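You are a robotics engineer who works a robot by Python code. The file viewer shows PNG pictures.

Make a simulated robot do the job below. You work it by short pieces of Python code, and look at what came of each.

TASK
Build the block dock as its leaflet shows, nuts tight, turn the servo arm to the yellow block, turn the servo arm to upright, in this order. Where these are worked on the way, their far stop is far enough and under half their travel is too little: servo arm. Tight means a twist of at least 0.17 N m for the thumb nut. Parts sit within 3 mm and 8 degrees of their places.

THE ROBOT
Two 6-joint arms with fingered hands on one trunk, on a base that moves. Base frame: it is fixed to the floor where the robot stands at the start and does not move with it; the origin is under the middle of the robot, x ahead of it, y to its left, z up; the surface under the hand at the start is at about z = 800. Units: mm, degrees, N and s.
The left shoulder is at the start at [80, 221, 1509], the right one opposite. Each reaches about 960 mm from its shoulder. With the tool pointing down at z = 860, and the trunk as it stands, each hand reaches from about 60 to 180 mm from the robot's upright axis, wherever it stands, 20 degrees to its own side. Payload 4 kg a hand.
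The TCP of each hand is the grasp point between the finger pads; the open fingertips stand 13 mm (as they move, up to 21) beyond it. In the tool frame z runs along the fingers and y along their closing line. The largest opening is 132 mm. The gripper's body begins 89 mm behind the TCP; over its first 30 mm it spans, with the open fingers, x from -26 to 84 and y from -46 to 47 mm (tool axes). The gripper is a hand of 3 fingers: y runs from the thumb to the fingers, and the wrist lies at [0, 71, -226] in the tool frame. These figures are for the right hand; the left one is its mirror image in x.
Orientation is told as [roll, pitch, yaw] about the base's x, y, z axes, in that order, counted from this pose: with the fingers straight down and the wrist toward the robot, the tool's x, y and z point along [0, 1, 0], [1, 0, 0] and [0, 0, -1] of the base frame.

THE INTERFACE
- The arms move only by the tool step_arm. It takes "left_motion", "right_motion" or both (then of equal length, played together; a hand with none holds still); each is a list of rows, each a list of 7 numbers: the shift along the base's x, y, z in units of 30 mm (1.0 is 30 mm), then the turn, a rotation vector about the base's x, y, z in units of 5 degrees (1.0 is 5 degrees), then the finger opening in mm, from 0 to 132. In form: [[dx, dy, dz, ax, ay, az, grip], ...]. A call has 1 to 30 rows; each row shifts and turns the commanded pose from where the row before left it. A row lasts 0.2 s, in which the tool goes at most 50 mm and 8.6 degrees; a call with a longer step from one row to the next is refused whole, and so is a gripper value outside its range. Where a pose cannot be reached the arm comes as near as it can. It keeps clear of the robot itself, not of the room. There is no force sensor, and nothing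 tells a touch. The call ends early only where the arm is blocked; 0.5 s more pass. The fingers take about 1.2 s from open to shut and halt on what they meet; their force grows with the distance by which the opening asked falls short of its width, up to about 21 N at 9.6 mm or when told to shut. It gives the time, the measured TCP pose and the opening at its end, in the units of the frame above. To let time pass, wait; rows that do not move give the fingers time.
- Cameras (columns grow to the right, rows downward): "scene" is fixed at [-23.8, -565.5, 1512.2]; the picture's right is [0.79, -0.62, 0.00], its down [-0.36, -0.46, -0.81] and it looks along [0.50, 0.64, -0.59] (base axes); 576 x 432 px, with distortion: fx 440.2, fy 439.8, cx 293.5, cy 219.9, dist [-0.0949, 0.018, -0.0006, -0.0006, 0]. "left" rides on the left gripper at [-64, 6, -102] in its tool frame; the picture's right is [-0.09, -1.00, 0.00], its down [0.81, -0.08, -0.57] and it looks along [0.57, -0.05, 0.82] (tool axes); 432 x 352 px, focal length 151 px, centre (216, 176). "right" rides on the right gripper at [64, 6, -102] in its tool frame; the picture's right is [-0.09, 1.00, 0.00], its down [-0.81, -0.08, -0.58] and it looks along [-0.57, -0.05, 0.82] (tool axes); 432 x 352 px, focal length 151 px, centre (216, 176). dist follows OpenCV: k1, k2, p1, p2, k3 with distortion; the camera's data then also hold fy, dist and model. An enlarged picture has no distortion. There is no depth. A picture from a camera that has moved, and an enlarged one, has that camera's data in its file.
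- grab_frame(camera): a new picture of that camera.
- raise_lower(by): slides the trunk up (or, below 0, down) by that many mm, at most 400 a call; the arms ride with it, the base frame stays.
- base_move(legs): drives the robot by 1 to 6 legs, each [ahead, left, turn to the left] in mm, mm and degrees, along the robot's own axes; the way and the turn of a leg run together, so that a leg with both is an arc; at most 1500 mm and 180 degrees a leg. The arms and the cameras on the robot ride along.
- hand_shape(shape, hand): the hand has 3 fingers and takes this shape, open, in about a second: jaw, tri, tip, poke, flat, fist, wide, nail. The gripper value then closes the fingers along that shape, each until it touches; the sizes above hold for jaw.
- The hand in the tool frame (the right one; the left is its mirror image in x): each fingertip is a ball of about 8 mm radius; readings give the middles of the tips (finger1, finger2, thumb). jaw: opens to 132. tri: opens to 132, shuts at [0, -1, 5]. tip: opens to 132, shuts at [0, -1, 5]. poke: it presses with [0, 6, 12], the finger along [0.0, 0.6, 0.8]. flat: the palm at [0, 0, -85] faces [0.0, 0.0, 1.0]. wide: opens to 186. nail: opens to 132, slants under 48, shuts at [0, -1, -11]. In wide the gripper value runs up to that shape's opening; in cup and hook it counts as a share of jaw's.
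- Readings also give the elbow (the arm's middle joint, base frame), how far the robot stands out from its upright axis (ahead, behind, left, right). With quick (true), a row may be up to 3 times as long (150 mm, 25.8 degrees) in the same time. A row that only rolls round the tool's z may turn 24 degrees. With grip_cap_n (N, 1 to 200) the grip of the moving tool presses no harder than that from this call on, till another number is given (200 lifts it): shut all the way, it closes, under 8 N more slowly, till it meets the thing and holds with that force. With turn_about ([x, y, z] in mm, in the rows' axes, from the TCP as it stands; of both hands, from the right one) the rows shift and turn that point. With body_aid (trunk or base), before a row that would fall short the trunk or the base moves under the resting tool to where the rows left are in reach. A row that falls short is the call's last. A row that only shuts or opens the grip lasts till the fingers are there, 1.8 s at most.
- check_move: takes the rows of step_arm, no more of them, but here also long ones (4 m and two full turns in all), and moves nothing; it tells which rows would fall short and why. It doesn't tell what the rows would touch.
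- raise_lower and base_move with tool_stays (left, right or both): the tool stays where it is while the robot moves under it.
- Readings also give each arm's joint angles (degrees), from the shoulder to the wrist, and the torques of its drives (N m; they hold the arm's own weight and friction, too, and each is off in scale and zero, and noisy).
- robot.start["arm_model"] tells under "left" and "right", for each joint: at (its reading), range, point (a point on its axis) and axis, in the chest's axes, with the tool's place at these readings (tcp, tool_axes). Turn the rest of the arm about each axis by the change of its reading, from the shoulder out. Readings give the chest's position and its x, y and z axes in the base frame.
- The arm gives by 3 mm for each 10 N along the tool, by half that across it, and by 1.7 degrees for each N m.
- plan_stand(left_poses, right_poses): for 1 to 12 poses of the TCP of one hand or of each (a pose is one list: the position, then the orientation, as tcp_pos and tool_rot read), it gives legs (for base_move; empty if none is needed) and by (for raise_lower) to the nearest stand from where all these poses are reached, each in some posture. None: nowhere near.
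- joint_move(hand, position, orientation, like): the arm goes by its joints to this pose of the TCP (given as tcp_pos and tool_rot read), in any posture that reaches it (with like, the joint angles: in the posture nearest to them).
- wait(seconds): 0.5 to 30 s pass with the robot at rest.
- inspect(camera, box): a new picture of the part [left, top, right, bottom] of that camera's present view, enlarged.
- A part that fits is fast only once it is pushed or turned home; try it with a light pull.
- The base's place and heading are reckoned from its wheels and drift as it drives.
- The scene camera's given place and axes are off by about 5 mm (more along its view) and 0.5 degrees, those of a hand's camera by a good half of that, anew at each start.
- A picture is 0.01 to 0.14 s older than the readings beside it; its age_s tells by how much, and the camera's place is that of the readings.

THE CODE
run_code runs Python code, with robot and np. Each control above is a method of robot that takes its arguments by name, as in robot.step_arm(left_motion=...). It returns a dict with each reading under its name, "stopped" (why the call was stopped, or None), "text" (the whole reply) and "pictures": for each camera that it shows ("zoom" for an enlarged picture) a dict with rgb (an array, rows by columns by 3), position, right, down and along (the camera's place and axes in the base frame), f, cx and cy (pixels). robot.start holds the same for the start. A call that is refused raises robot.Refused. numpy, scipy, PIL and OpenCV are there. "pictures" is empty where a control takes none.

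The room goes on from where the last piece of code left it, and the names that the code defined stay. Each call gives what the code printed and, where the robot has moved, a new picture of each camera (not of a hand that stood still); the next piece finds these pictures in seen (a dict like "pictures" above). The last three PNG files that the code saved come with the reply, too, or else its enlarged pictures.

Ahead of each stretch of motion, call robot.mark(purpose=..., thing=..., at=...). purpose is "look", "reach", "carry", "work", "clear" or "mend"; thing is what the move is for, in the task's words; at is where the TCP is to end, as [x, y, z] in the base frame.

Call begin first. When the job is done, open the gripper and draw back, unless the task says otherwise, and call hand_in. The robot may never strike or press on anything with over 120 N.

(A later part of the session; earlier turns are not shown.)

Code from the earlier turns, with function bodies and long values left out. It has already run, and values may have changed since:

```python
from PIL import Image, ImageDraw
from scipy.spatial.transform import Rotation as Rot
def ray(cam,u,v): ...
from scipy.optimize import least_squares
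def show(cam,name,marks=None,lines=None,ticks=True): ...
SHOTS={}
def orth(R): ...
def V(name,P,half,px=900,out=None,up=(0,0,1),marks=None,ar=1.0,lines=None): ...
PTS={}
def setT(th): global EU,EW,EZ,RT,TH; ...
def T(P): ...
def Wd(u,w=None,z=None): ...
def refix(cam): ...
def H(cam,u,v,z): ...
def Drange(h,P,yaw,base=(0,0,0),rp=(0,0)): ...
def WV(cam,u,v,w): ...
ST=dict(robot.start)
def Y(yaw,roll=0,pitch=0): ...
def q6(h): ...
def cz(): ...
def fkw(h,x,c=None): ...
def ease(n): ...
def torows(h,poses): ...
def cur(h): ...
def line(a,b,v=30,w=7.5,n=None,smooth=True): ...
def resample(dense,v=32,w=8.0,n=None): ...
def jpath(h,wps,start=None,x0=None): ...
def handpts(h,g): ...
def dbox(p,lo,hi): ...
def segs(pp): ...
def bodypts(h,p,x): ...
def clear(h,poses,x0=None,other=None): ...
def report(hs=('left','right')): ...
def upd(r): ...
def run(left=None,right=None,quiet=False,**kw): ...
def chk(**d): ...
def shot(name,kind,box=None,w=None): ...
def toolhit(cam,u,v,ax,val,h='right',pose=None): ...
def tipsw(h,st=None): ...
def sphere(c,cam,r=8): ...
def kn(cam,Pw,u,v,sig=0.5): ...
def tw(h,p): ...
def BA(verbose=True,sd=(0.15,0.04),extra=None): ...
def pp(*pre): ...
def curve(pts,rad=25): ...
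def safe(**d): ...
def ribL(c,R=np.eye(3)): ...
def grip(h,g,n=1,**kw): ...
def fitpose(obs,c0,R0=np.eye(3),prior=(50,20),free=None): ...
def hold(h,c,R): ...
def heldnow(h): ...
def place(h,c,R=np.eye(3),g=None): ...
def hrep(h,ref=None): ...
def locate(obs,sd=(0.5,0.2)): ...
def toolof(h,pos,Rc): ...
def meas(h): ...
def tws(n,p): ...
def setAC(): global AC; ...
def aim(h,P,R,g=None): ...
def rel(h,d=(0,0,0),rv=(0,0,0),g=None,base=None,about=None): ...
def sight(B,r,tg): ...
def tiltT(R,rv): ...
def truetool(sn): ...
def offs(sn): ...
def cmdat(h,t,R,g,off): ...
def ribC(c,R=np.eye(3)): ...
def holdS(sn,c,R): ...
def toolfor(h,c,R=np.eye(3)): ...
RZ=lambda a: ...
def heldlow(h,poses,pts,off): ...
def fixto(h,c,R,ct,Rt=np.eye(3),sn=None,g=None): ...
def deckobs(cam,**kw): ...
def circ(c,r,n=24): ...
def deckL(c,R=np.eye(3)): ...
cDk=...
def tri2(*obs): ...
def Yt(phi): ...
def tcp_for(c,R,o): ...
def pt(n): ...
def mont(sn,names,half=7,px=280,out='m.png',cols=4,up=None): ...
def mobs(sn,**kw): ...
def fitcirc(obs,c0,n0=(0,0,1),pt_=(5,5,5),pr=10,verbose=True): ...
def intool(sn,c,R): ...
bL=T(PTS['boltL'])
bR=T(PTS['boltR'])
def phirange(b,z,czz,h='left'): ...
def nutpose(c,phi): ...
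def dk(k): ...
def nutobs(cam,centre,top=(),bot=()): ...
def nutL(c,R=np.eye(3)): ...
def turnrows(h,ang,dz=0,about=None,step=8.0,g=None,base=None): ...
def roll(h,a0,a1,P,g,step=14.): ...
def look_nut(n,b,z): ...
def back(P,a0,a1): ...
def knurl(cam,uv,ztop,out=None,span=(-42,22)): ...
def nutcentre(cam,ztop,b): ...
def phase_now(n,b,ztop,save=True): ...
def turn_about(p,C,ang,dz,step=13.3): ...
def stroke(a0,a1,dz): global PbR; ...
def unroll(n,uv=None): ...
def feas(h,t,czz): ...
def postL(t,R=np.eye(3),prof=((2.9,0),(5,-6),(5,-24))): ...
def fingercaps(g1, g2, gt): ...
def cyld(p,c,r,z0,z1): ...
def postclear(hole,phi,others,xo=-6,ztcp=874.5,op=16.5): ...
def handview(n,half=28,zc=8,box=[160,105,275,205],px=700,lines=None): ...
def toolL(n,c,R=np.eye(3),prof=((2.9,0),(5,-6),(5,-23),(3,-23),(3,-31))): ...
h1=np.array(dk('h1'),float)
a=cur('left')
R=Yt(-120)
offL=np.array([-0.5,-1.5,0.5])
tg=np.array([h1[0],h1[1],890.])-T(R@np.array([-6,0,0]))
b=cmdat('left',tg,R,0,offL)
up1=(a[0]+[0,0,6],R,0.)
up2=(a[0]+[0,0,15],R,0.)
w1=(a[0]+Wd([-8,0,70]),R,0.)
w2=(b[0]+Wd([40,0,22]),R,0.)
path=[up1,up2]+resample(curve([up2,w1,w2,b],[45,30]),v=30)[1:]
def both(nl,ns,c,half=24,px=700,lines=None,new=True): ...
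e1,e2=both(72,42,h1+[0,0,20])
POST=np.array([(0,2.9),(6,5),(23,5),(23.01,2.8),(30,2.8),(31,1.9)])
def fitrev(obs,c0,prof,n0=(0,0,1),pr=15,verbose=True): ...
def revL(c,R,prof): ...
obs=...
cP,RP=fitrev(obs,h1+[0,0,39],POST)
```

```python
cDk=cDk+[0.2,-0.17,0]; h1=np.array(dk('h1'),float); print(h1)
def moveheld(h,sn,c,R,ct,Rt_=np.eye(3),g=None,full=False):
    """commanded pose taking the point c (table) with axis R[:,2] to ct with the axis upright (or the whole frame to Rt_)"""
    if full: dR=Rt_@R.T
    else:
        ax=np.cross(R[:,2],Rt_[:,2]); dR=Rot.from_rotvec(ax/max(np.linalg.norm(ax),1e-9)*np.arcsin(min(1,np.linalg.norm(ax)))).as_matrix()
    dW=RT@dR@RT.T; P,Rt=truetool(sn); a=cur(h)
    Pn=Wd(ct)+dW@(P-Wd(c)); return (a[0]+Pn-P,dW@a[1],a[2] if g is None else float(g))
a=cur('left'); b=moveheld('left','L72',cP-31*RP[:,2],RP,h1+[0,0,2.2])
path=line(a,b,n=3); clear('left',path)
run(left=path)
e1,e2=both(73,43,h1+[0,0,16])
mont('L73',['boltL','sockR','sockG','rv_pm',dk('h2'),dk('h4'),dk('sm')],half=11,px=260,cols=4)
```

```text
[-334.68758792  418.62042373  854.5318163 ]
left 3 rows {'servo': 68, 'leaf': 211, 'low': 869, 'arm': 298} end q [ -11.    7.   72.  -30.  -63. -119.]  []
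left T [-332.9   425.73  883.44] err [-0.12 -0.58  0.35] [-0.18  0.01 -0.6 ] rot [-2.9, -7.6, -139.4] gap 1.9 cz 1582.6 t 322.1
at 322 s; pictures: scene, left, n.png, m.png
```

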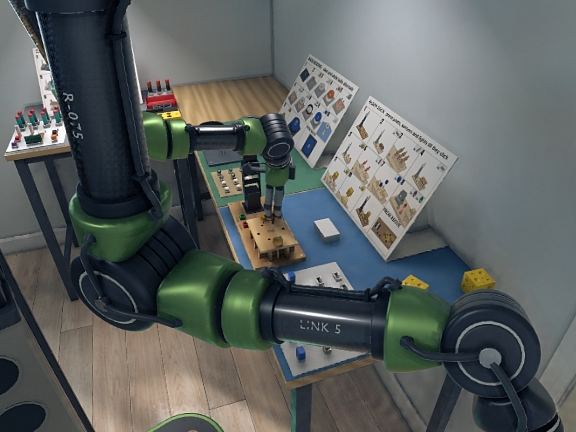

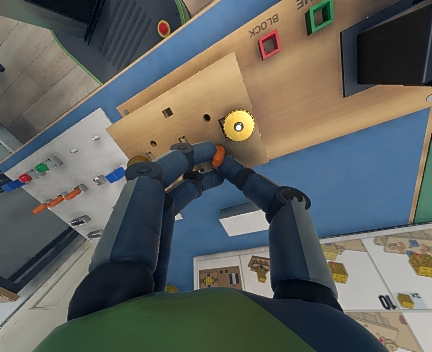

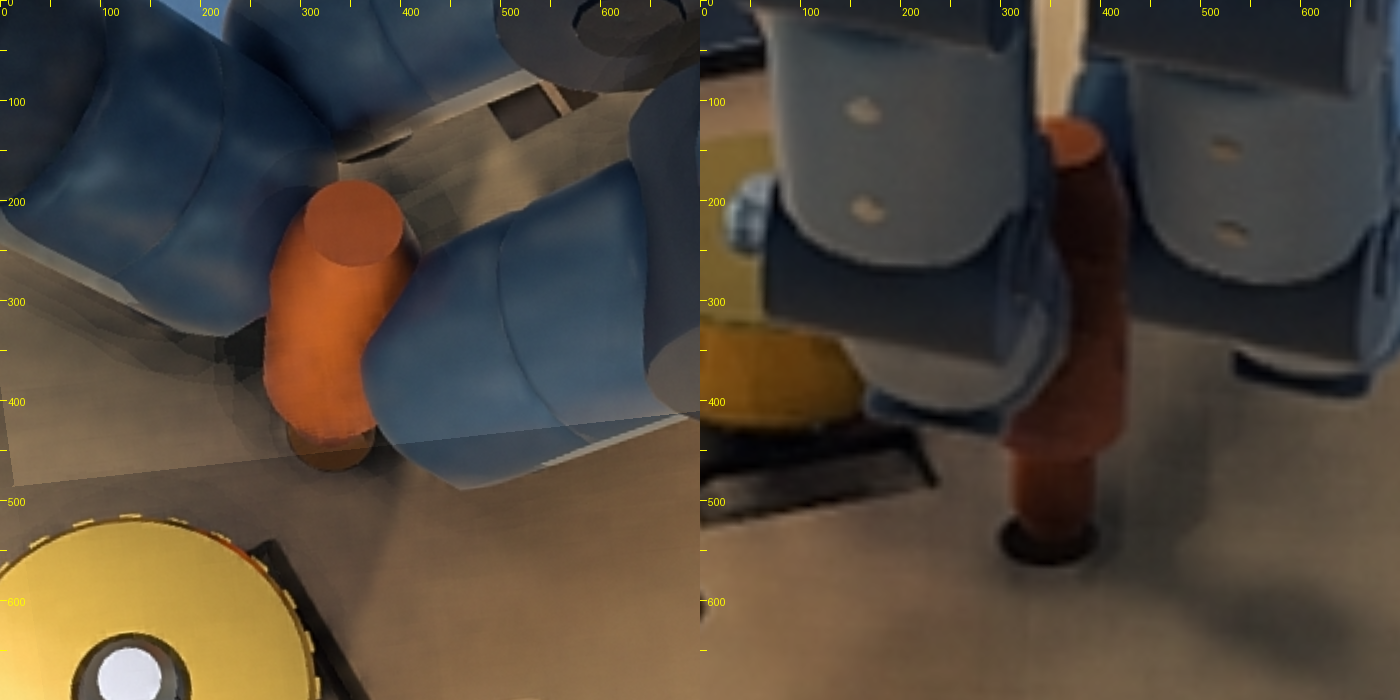

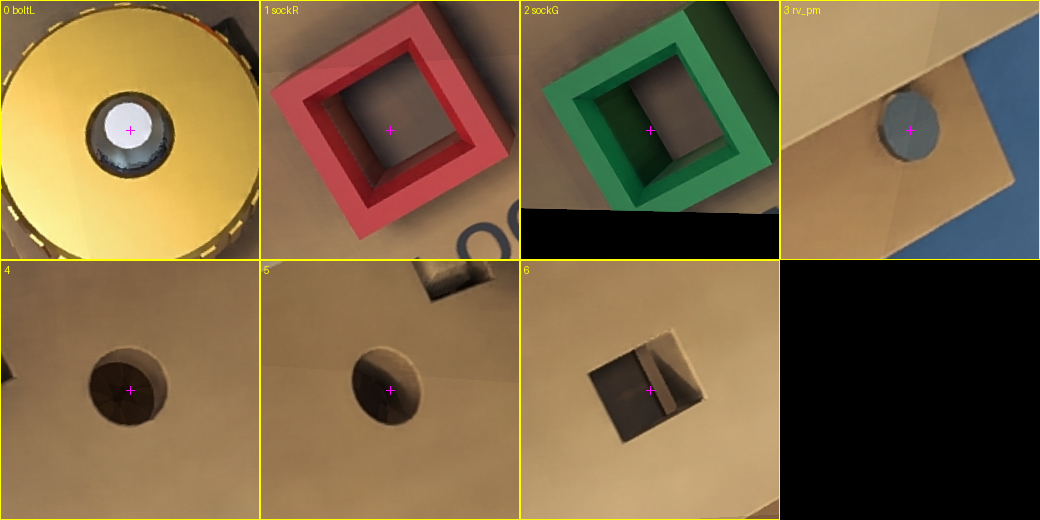

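```python
locate(mobs('L73',c0=(128,125),c1=(389,123),c2=(650,123),c3=(911,126),c4=(128,386),c5=(388,386),c6=(648,387)),sd=(1.5,0.2)); o73=offs('L73')
obs=[(e1,353,223,0),(e2,362,143,0),(e1,264,365,(6,23)),(e1,270,290,(6,23)),(e1,322,441,(20,31)),(e2,313,480,(23.1,30)),(e2,395,480,(23.1,30)),(e2,354,541,(28,31)),(e2,427,400,(6,23)),(e2,430,250,(6,23))]
cP,RP=fitrev(obs,h1+[0,0,33],POST); intool('L73',cP,RP); tip=cP-31*RP[:,2]; print('tip-hole',(tip-h1).round(2))
if np.abs((tip-h1)[:2]).max()<1.0:
    a=cur('left'); d=(h1-tip)*[0.8,0.8,0]; dz=tip[2]-h1[2]+8
    robot.mark(purpose='work',thing='first orange post',at=(a[0]-[0,0,dz]).round(0).tolist())
    path=[(a[0]+Wd(d)-[0,0,dz*f],a[1],0.) for f in (0.1,0.4,0.75,1.0)]
    run(left=path); print(ST['left_fingertips'],ST['left_joint torques'])
    e1,e2=both(74,44,h1+[0,0,12],lines=revL(h1+[0,0,23],np.eye(3),POST[:3]))
```

```text
located L73 [-0.47 -0.21 -0.39  0.02  0.15  0.01] res [0.07, 0.06, 0.03, 0.07, 0.03, 0.06, 0.1]
L73 true TCP [-332.96  425.3   883.66] off [-0.18 -1.01  0.57] rot off [-0.14  0.15 -0.54]
top [-335.12  419.71  887.37] tilt [-1.4 -1.1] tip [-334.55  418.96  856.38] sd [0.1  0.11 0.18 0.39 0.44] rms 1.31
in tool [-6.09  1.43 -3.24] axis [-2.3  5.8]
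tip-hole [0.14 0.34 1.85]
left T [-334.09  425.66  874.61] err [-1.19 -0.38  1.37] [-0.17  0.07 -0.52] rot [-2.9, -7.6, -139.4] gap 2.2 cz 1582.7 t 323.3
[[-12.3, 9.5, 4.9], [12.4, 0.5, 1.7], [0.3, -8.9, 3.7]] [-0.52, 12.39, 0.1, 6.29, -0.36, 0.22, -0.32]
at 323 s; pictures: scene, left, n.png
```

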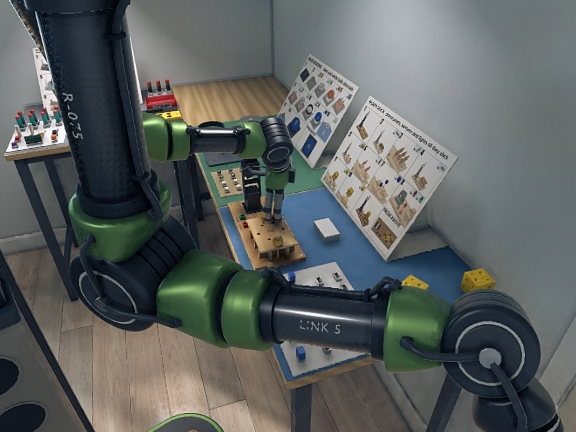

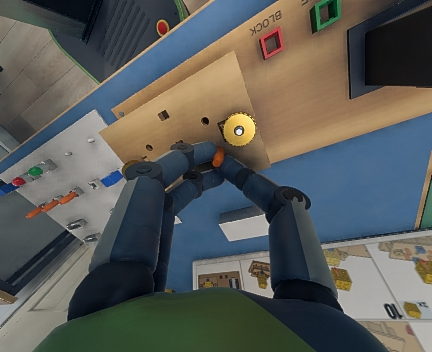

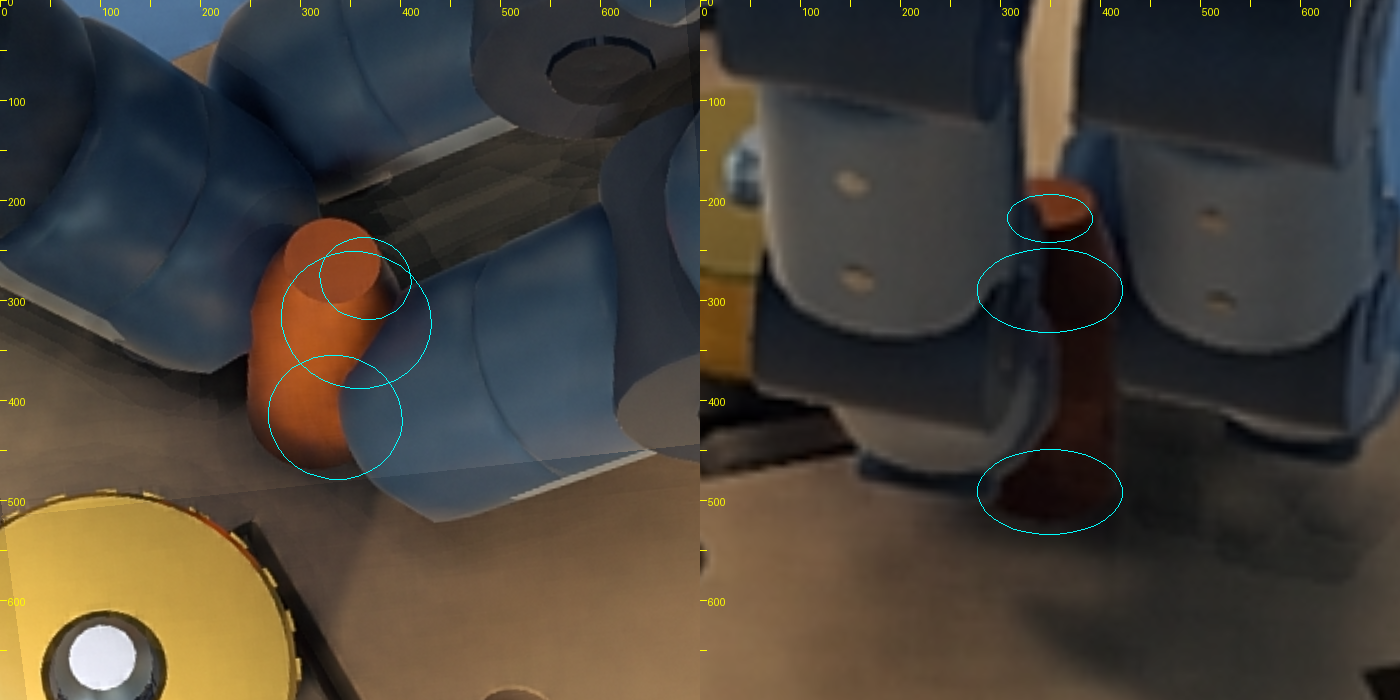

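```python
a=cur('left'); Pseat=a[0].copy()
run(left=[(a[0]-[0,0,2.5],a[1],0.),(a[0]-[0,0,5],a[1],0.)]); print(ST['left_fingertips'],ST['left_joint torques'])
e1,e2=both(75,45,h1+[0,0,12],lines=revL(h1+[0,0,23],np.eye(3),POST[:3]))
```

```text
left T [-333.07  426.35  872.09] err [-0.18  0.31  3.85] [-0.2   0.06 -0.65] rot [-3.0, -7.4, -139.4] gap 2.5 cz 1583.8 t 324.1
[[-12.3, 9.5, 4.9], [12.4, 0.5, 1.7], [0.3, -8.9, 3.7]] [-0.69, 9.99, 0.71, 3.77, -0.14, 0.68, -0.16]
at 324 s; pictures: scene, n.png
```

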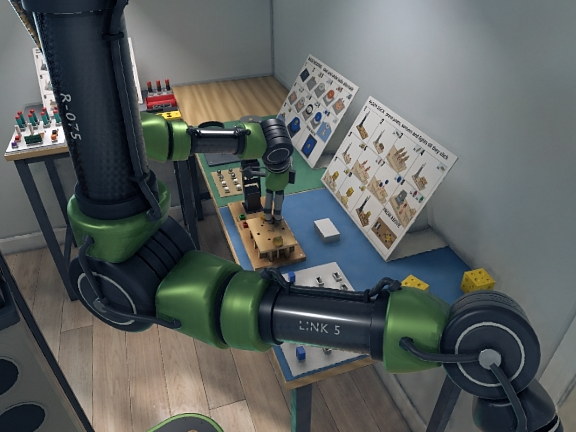

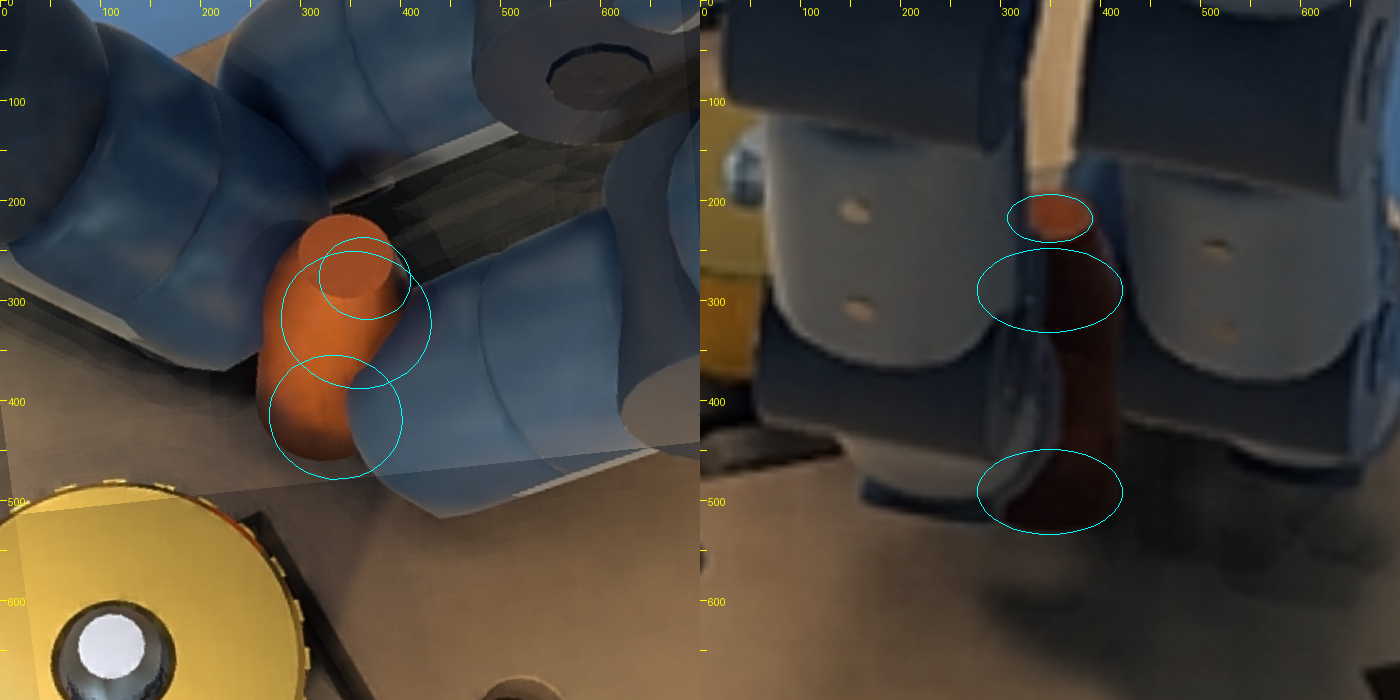

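```python
run(left=[(Pseat-[0,0,1],a[1],0.),(Pseat+[0,0,1.8],a[1],0.)]); print(ST['left_fingertips'],ST['left_joint torques'])
e1,e2=both(76,46,h1+[0,0,12],lines=revL(h1+[0,0,23],np.eye(3),POST[:3]))
```

```text
left T [-333.25  425.16  872.99] err [-0.36 -0.88 -2.05] [-0.24  0.01 -0.62] rot [-3.0, -7.5, -139.4] gap 2.2 cz 1583.6 t 324.8
[[-12.3, 9.5, 4.9], [12.4, 0.5, 1.7], [0.3, -8.9, 3.7]] [0.19, 14.39, 0.36, 8.87, -0.48, 0.45, -0.41]
at 325 s; pictures: scene, n.png
```

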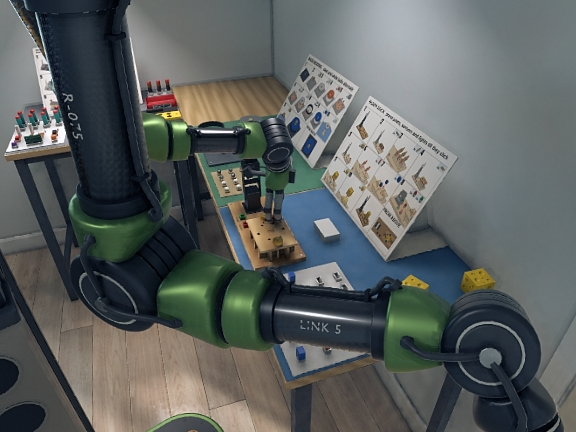

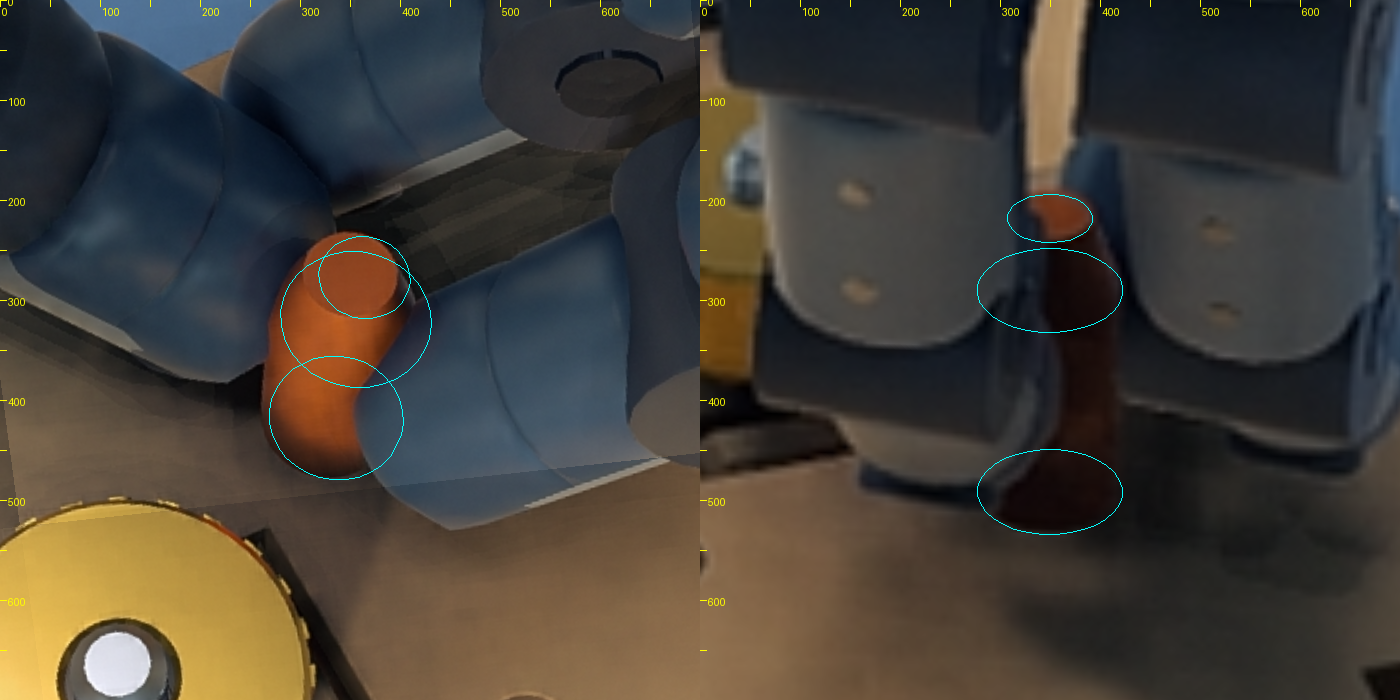

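```python
OBST={'nutL':(bL,12.2,855,867.6),'nutR':(bR,12.2,855,867.6),'bL':(bL,3,855,870.6),'bR':(bR,3,855,870.6),'P_h1':(h1,5,855,877.7),
      'pin2':(T(PTS['pin2']),5,800,834.6),'pin3':(T(PTS['pin3']),5,800,834.6),'pin4':(T(PTS['pin4']),5,800,834.6),
      'sen1':([-165,410],11,800,834),'sen2':([43,359],11,800,834),'lg':([-61,359],8,800,836),'lr':([-9,359],8,800,836)}
def fclear(h,poses,off,held=None,skip=()):
    """least finger (and held part) clearance along the dense path"""
    worst=(99,None,None)
    for i,(a_,b_) in enumerate(zip(poses[:-1],poses[1:])):
        for p in line(a_,b_,n=6,smooth=False):
            y=max(p[2]/2+8,8); caps=fingercaps(y,y,y+0.5)
            if held is not None: caps=np.r_[caps,held]
            q=caps[:,:3]@(RT.T@p[1]).T+T(p[0])+off
            for k,(c,r,z0,z1) in OBST.items():
                if k in skip: continue
                d=(cyld(q,c,r,z0,z1)-caps[:,3]).min()
                if d<worst[0]: worst=(round(float(d),1),k,i)
    print('finger clearance',worst); return worst[0]
def to_post(name,xo,phi,off,ztcp=829.8,relg=17.,zc=905):
    a=cur('left'); R=Yt(phi); pT=T(PTS[name])
    b=cmdat('left',np.array([pT[0],pT[1],ztcp])-T(R@np.array([xo,-0.3,0])),R,22,off)
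    p0=(a[0],a[1],relg); p1=(np.r_[a[0][:2],zc+4],a[1],relg); w=(np.r_[b[0][:2],872],R,22.)
    v=T(w[0]-p1[0]); m=(p1[0]+Wd(v*[0.62,0.62,0]),Rot.from_rotvec(0.7*Rot.from_matrix(R@a[1].T).as_rotvec()).as_matrix()@a[1],21.)
    return p0,resample(curve([p0,p1,m,w,b],[14,50,22]),v=27,w=7.5)
p0,path=to_post('pin2',6,-120,np.array([0.2,-1.6,-0.2]))
print(np.array([T(p[0]) for p in path]).round(0)); clear('left',path); fclear('left',[p0]+path,np.array([0,-1.3,0.3])); print(safe(left=[p0]+path))
```

```text
[[-333.  426.  884.]
 [-331.  426.  903.]
 [-308.  424.  909.]
 [-282.  422.  909.]
 [-256.  421.  909.]
 [-230.  419.  909.]
 [-205.  417.  909.]
 [-179.  415.  907.]
 [-154.  413.  902.]
 [-129.  411.  895.]
 [-105.  410.  887.]
 [ -81.  408.  878.]
 [ -65.  407.  858.]
 [ -64.  407.  839.]
 [ -64.  407.  830.]]
left 15 rows {'servo': 68, 'leaf': 209, 'low': 816, 'arm': 171} end q [-51.  16.  49. -42. -73. -72.]  []
finger clearance (3.7, 'P_h1', 0)
True
at 325 s; pictures: scene
```

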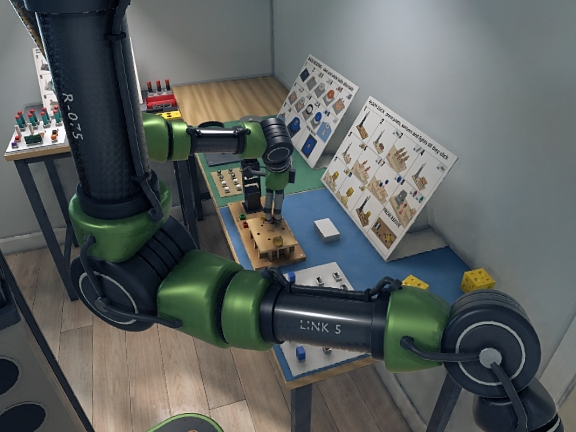

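```python
robot.mark(purpose='clear',thing='first orange post',at=path[1][0].round(0).tolist())
run(left=[p0],quiet=True)
robot.mark(purpose='reach',thing='second orange post',at=path[-1][0].round(0).tolist())
run(left=path); print(ST['left_fingertips'])
e=handview(77); show(e,'p.png',lines=toolL(77,np.array([6,-0.3,-4.8]))[:3])
shot('S47','scene',[235,190,320,280]); show(V('S47',Wd(h1+[0,0,12]),24,700,None),'n.png',lines=revL(h1+[0,0,23],np.eye(3),POST[:3]))
```

```text
left T [-65.33 407.47 830.43] err [-1.03  0.81  0.43] [-0.33 -0.   -0.48] rot [-0.3, -0.2, -139.5] gap 20.6 cz 1584.5 t 329.4
[[-11.1, 19.6, 6.0], [12.4, 18.6, 4.9], [-0.2, -19.8, 4.2]]
at 329 s; pictures: scene, left, p.png, n.png
```

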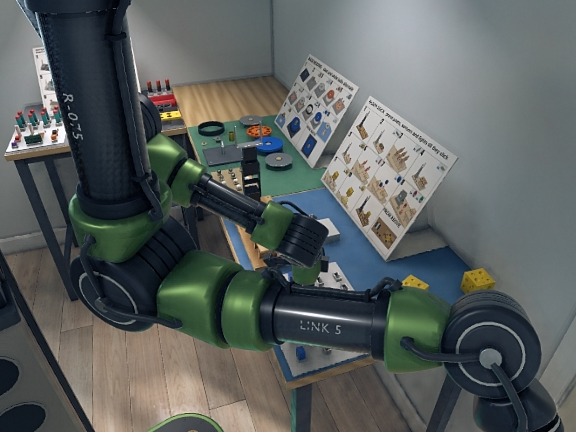

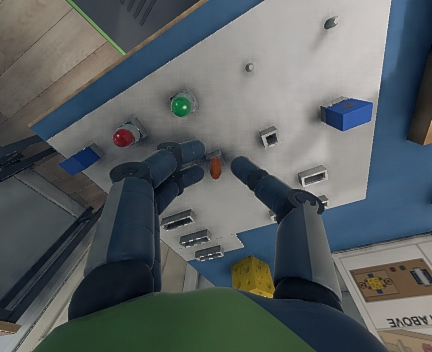

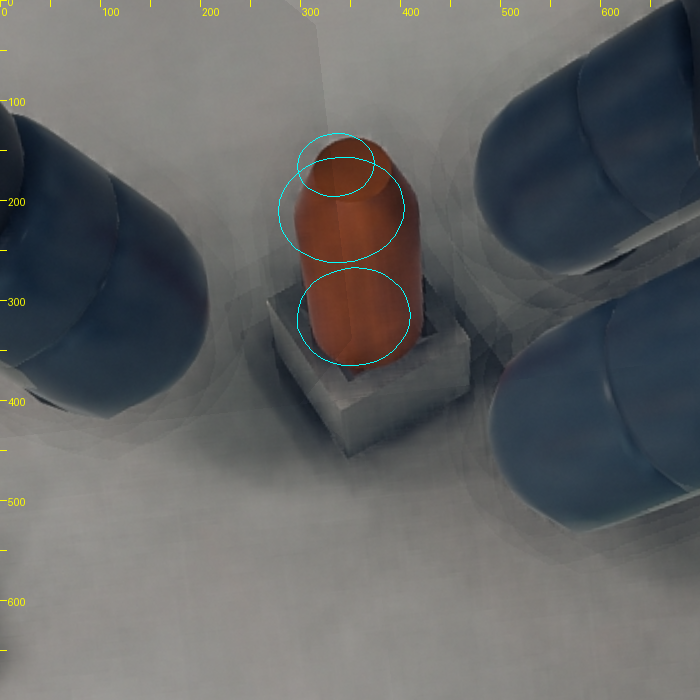

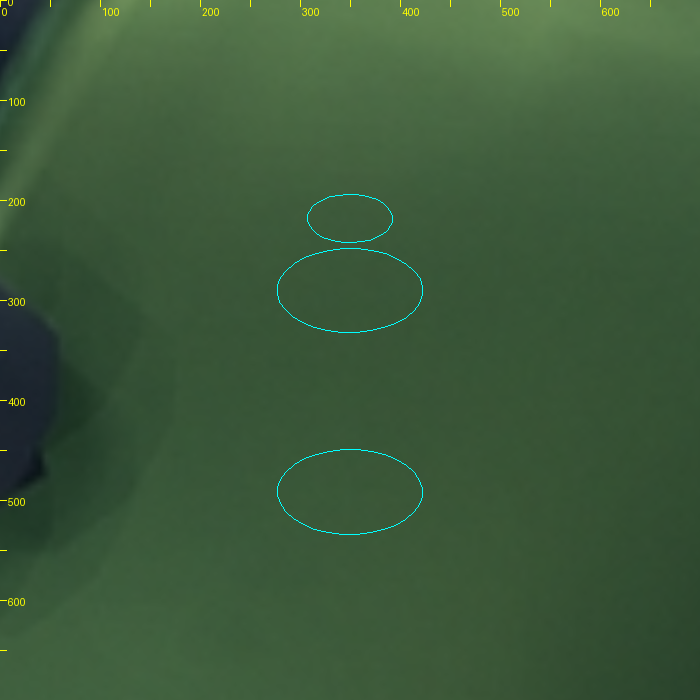

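```python
def postheld(top,axdeg):
    n=np.array([np.radians(axdeg[0]),np.radians(axdeg[1]),-1.]); n/=np.linalg.norm(n); return np.array(top,float),n
def heldsph(top,n): return np.array([np.r_[top-n*s,r] for s,r in ((3,4),(8,5),(13,5),(19,5),(24,3),(28.5,2.8))])
def hover_post(top,n,hole,phi,off,gap=5.,L=31):
    R0=Yt(phi); nw=R0@n; ax=np.cross(nw,[0,0,1]); R=Rot.from_rotvec(ax/np.linalg.norm(ax)*np.arcsin(np.linalg.norm(ax))).as_matrix()@R0
    tipt=top-n*L; return cmdat('left',hole+[0,0,gap]-T(R@tipt),R,0,off)
def carry_post(b,zc=912,over=30):
    a=cur('left'); up1=(a[0]+[0,0,6],a[1],0.); up2=(a[0]+[0,0,15],a[1],0.)
    mixR=lambda f: Rot.from_rotvec(f*Rot.from_matrix(b[1]@a[1].T).as_rotvec()).as_matrix()@a[1]
    d=b[0]-a[0]; d[2]=0; dn=d/np.linalg.norm(d)
    w1=(np.r_[(a[0]+dn*12)[:2],zc-10],mixR(0.12),0.); w2=(np.r_[(b[0]-dn*over)[:2],zc+2],mixR(0.9),0.)
    return [up1,up2]+resample(curve([up2,w1,w2,b],[45,24]),v=30,w=7.5)[1:]
a=cur('left')
r=run(left=[(a[0],a[1],0.),(a[0],a[1],0.)],grip_cap_n=14,quiet=True); print(ST['left_finger_gap'],ST['left_fingertips'])
e=handview(78); show(e,'p.png',lines=toolL(78,np.array([6,-0.3,-4.8]))[:3])
h2=np.array(dk('h2'),float); del OBST['pin2']
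top,n=postheld((6.05,2.6,-5),(2.5,6.5)); offD=np.array([-0.2,-1.1,0.6])
b=hover_post(top,n,h2,-70,offD); path=carry_post(b)
print(np.array([T(p[0]) for p in path]).round(0)); clear('left',path); fclear('left',path,offD,heldsph(top,n)); print(safe(left=path))
```

```text
1.4 [[-12.3, -0.5, 1.9], [12.5, 10.2, 6.0], [0.4, -7.9, 3.0]]
[[ -64.  407.  836.]
 [ -64.  407.  845.]
 [ -73.  406.  875.]
 [ -91.  405.  896.]
 [-117.  403.  904.]
 [-145.  400.  906.]
 [-173.  398.  907.]
 [-201.  396.  909.]
 [-229.  394.  910.]
 [-257.  392.  912.]
 [-285.  389.  913.]
 [-312.  387.  905.]
 [-327.  386.  891.]
 [-334.  386.  885.]]
left 14 rows {'servo': 70, 'leaf': 219, 'low': 822, 'arm': 172} end q [-11.   4.  77. -33. -86. -73.]  []
finger clearance (7.5, 'P_h1', 12)
True
at 331 s; pictures: scene, left, p.png
```

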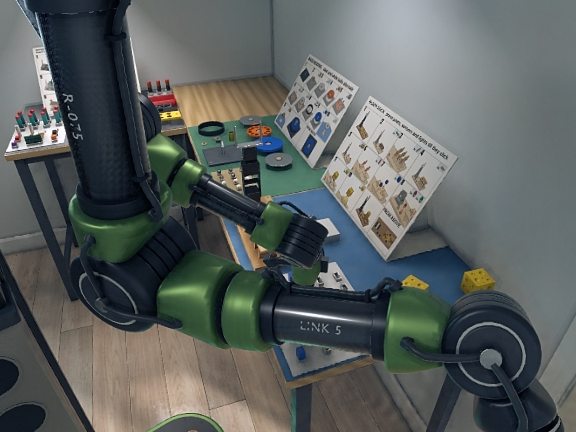

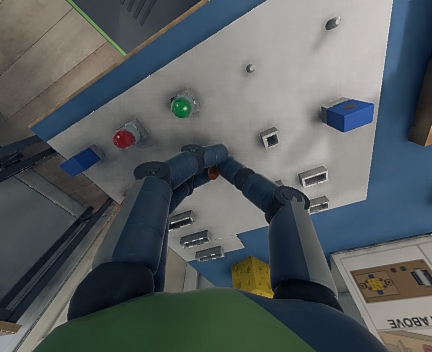

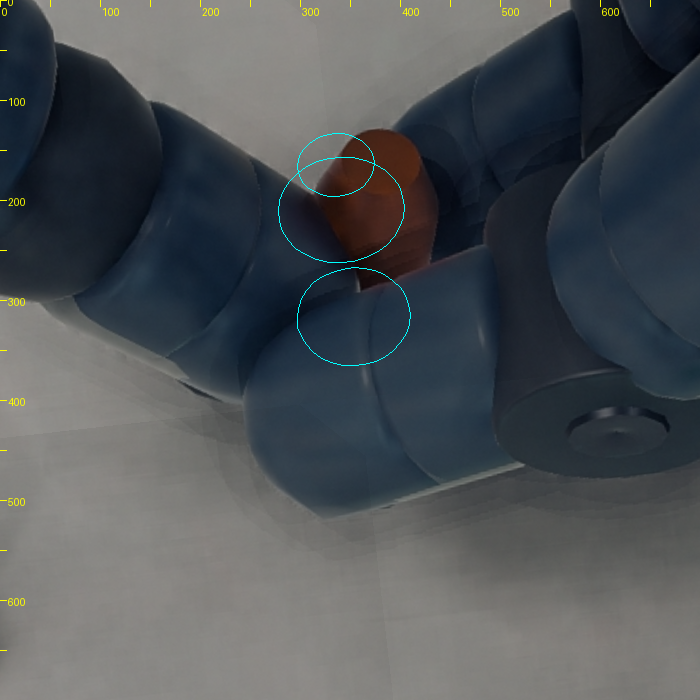

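```python
robot.mark(purpose='carry',thing='second orange post',at=(b[0]-[0,0,13]).round(0).tolist())
run(left=path); print(ST['left_fingertips'])
e1,e2=both(79,48,h2+[0,0,18])
mont('L79',['boltL','boltR','sockR','sockG','rv_pm',dk('h4'),dk('sm'),h1+[0,0,23]],half=11,px=260,cols=4)
```

```text
left T [-333.01  386.16  882.91] err [ 1.38  0.6  -1.61] [ 0.09 -0.3  -0.52] rot [2.4, -6.8, -89.8] gap 1.4 cz 1582.3 t 334.2
[[-12.4, 1.7, 3.3], [12.5, 10.2, 6.0], [0.1, -9.1, 4.3]]
at 334 s; pictures: scene, left, n.png, m.png
```

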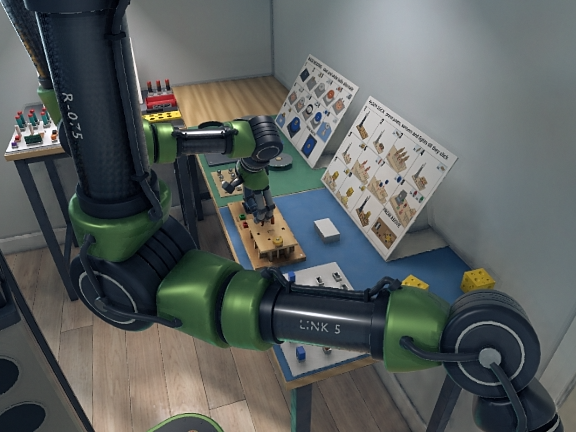

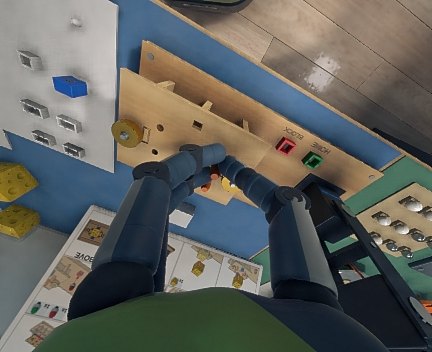

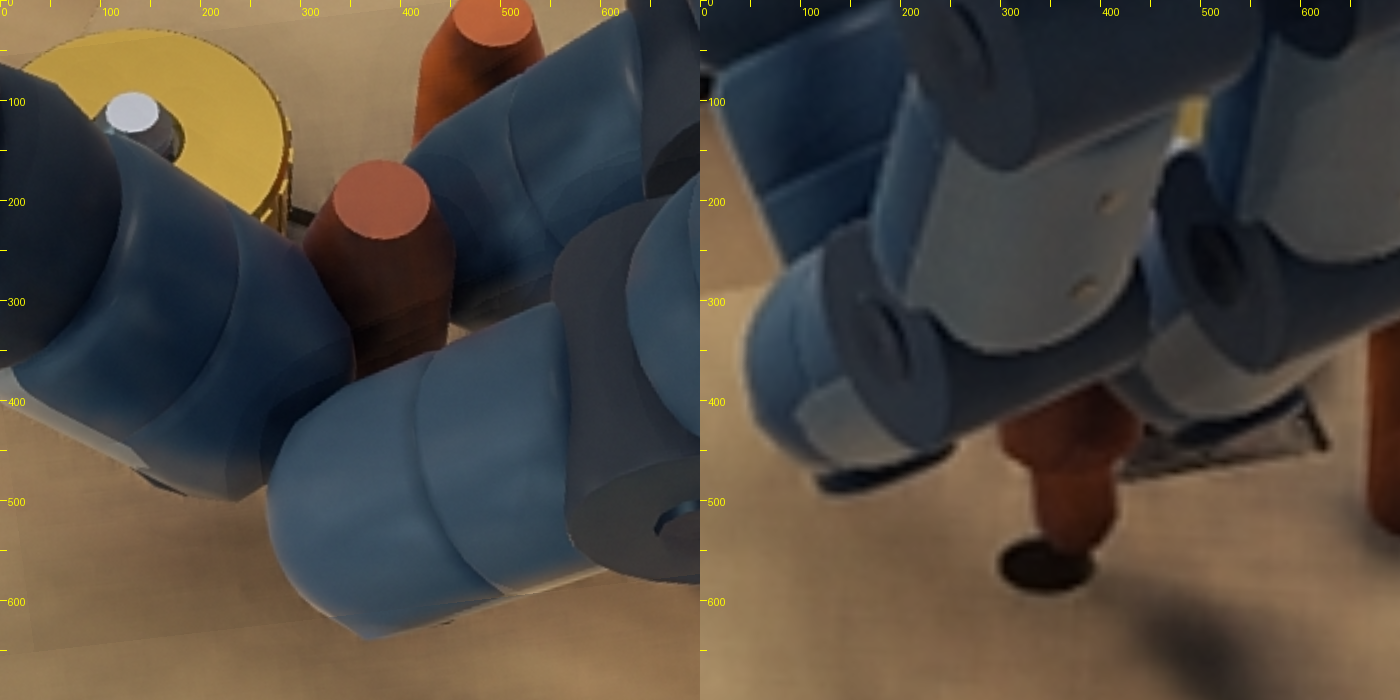

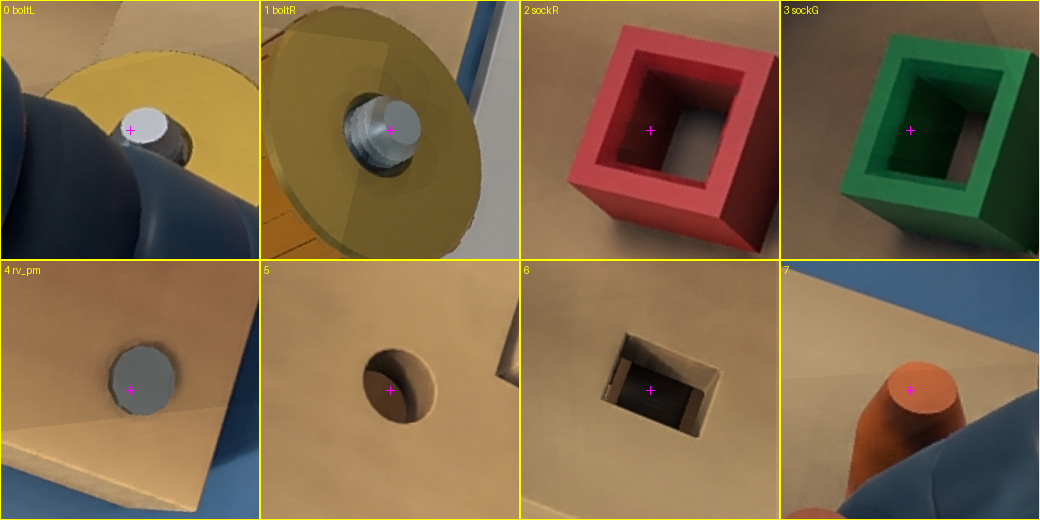

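```python
locate(mobs('L79',c0=(144,125),c1=(399,125),c2=(670,119),c3=(938,126),c4=(142,379),c5=(400,386),c6=(662,385)),sd=(1.5,0.2)); o79=offs('L79')
obs=[(e1,382,199,0),(e1,334,199,(0,0.2)),(e1,430,199,(0,0.2)),(e1,455,262,(4,23)),(e1,449,330,(6,23)),(e1,306,240,(3,10)),(e2,333,490,(23.1,30)),(e2,416,490,(23.1,30)),(e2,378,555,(28,31)),(e2,300,428,(20,23)),(e2,440,430,(20,23))]
cP,RP=fitrev(obs,h2+[0,0,36],POST); intool('L79',cP,RP); tip=cP-31*RP[:,2]; print('tip-hole',(tip-h2).round(2))
print('scene hole',(H(e2,347,566,h2[2])-h2).round(2))
_=both(79,48,h2+[0,0,18],lines=revL(cP,RP,POST)+[Wd(circ(h2,3.3))],new=False)
```

```text
located L79 [ 0.3   0.07 -1.2   0.04  0.33  0.18] res [0.26, 0.08, 0.31, 0.5, 0.09, 0.13, 0.09]
L79 true TCP [-333.71  385.02  883.73] off [ 0.68 -0.54 -0.79] rot off [-0.11  0.02 -0.47]
top [-334.79  391.74  887.86] tilt [ 0.8 -1.6] tip [-333.93  392.17  856.88] sd [0.08 0.23 0.26 0.53 0.46] rms 0.57
in tool [ 6.86  1.66 -3.69] axis [2.2 4.6]
tip-hole [0.76 1.55 2.24]
scene hole [ 0.38 -0.31  0.  ]
at 334 s; pictures: n.png
```

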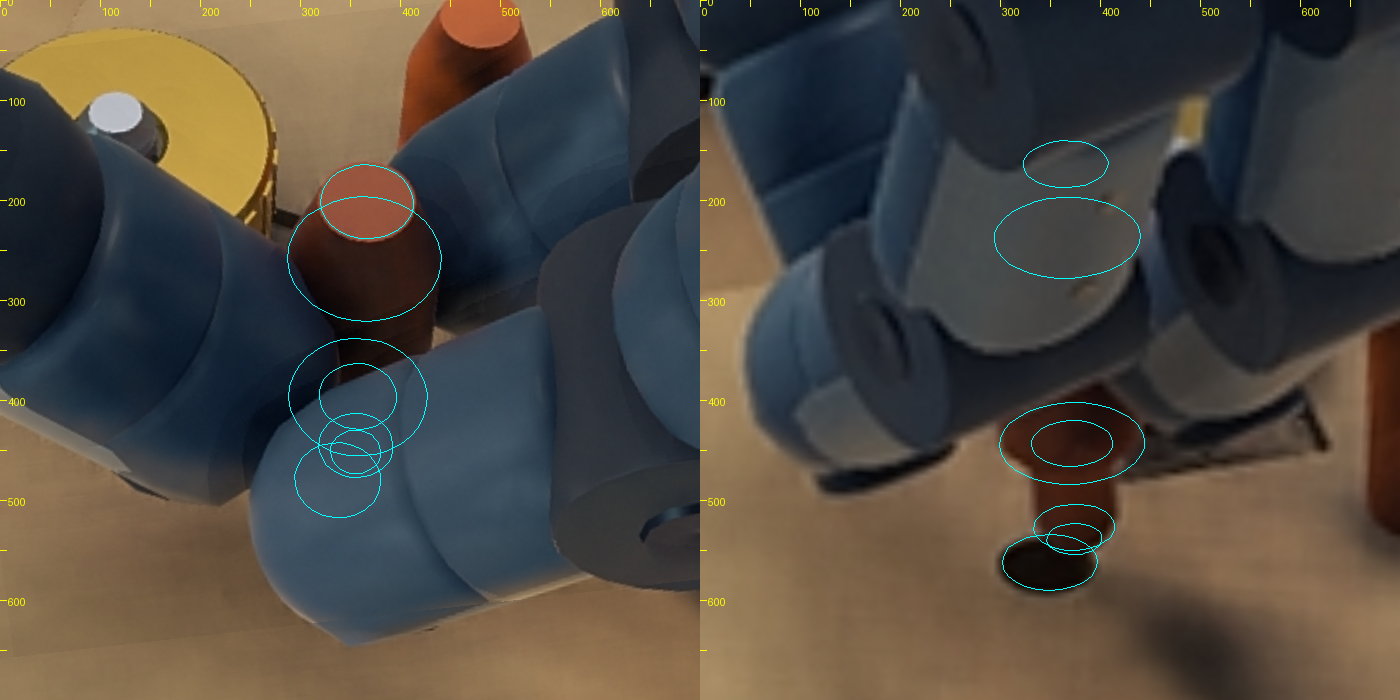

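```python
E73=both(73,43,h1+[0,0,16],new=False)
P73,Rt73=truetool('L73')
# note: hand views made after locating are shifted, so re-read from the scene only for the length
s2=E73[1]
for Lp in (31,31.5,32,32.5,33):
    prof=np.array([(0,2.9),(6,5),(23,5),(23.01,2.8),(Lp-1.5,2.8),(Lp,1.7)])
    obs=[(e1,382,199,0),(e1,334,199,(0,0.2)),(e1,430,199,(0,0.2)),(e1,455,262,(4,23)),(e1,449,330,(6,23)),(e1,306,240,(3,10)),(e2,333,490,(23.1,30)),(e2,416,490,(23.1,30)),(e2,378,555,(28,Lp)),(e2,300,428,(20,23)),(e2,440,430,(20,23)),(e2,328,464,(22,23)),(e2,420,461,(22,23))]
    cP,RP=fitrev(obs,h2+[0,0,36],prof); intool('L79',cP,RP)
show(V('S43',Wd(h1+[0,0,6]),10,800,None),'p.png')
```

```text
top [-334.66  391.2   888.6 ] tilt [ 2.  -1.3] tip [-333.94  392.26  857.63] sd [0.08 0.22 0.25 0.53 0.48] rms 1.23
in tool [ 6.34  1.69 -4.45] axis [1.  4.5]
top [-334.64  391.15  888.67] tilt [ 2.1 -1.2] tip [-333.95  392.29  857.2 ] sd [0.07 0.2  0.22 0.48 0.46] rms 0.88
in tool [ 6.28  1.7  -4.52] axis [0.8 4.5]
top [-334.6   391.04  888.81] tilt [ 2.4 -1.1] tip [-334.01  392.36  856.84] sd [0.07 0.19 0.19 0.44 0.44] rms 0.63
in tool [ 6.17  1.71 -4.66] axis [0.5 4.6]
top [-334.55  390.9   888.98] tilt [ 2.7 -0.8] tip [-334.09  392.44  856.52] sd [0.07 0.18 0.19 0.42 0.43] rms 0.56
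in tool [ 6.03  1.73 -4.84] axis [0.1 4.7]
top [-334.51  390.77  889.15] tilt [ 3.1 -0.6] tip [-334.17  392.53  856.2 ] sd [0.07 0.19 0.2  0.44 0.44] rms 0.72
in tool [ 5.9   1.75 -5.01] axis [-0.3  4.8]
at 334 s; pictures: n.png, p.png
```

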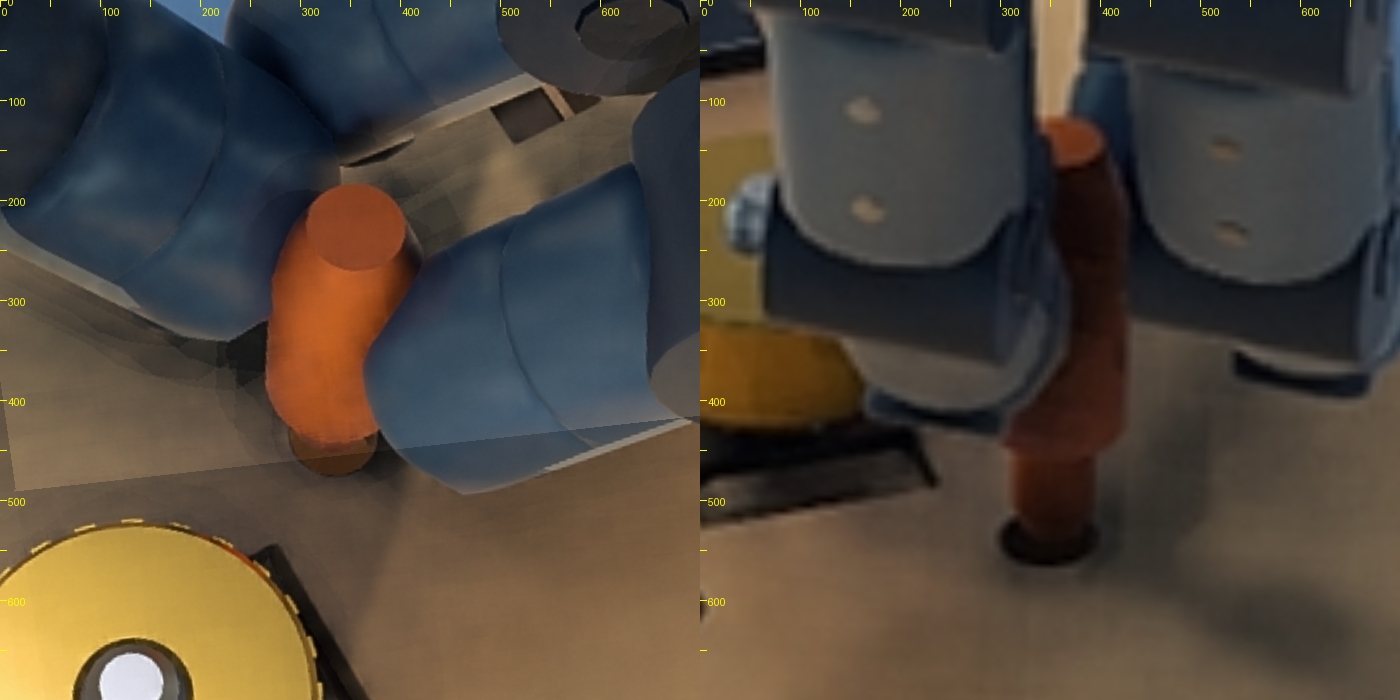

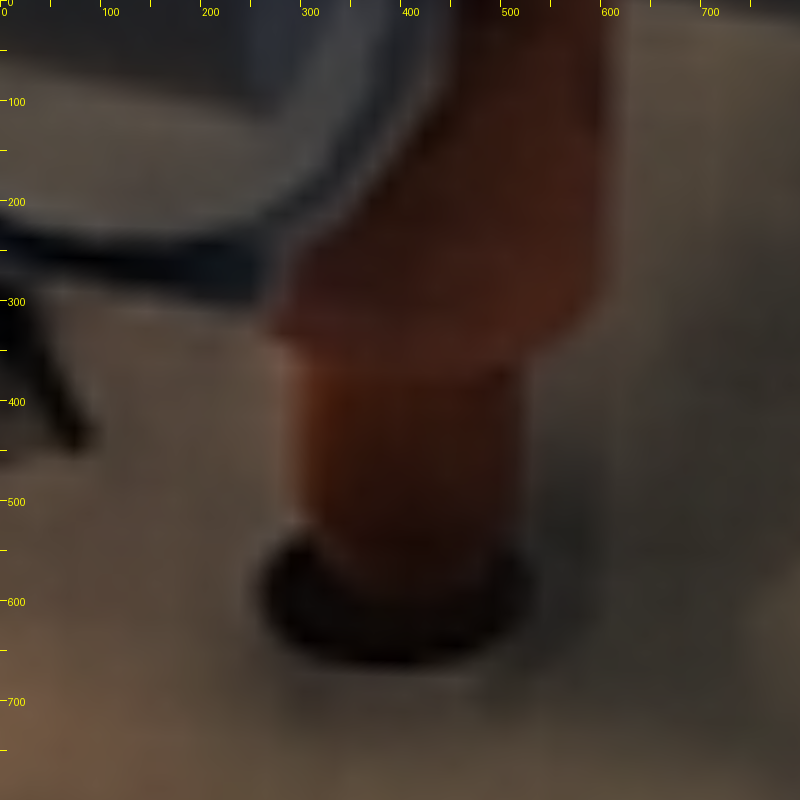

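```python
LP=32.4; POST=np.array([(0,2.9),(6,5),(23,5),(23.01,2.8),(LP-1.5,2.8),(LP,1.7)])
obs[8]=(e2,378,555,(28,LP)); cP,RP=fitrev(obs,h2+[0,0,36],POST); tip=cP-LP*RP[:,2]
a=cur('left'); b=moveheld('left','L79',tip,RP,h2+[0.1,-0.15,1.2])
run(left=line(a,b,n=2))
shot('L80','left'); shot('S49','scene',[235,190,320,280])
e1,e2=both(80,49,h2+[0,0,16],new=False,lines=revL(h2+[0,0,1.2+LP],np.eye(3),POST))
mont('L80',['boltL','boltR','sockR','sockG','rv_pm',dk('h4'),dk('sm'),h1+[0,0,23]],half=11,px=260,cols=4)
```

```text
top [-334.56  390.93  888.95] tilt [ 2.6 -0.9] tip [-334.07  392.42  856.59] sd [0.07 0.18 0.19 0.42 0.43] rms 0.56
left T [-335.78  385.05  883.78] err [-1.29  0.18 -0.29] [-0.01 -0.17 -0.46] rot [0.3, -5.0, -89.4] gap 1.4 cz 1582.3 t 335.0
at 335 s; pictures: scene, n.png, m.png
```

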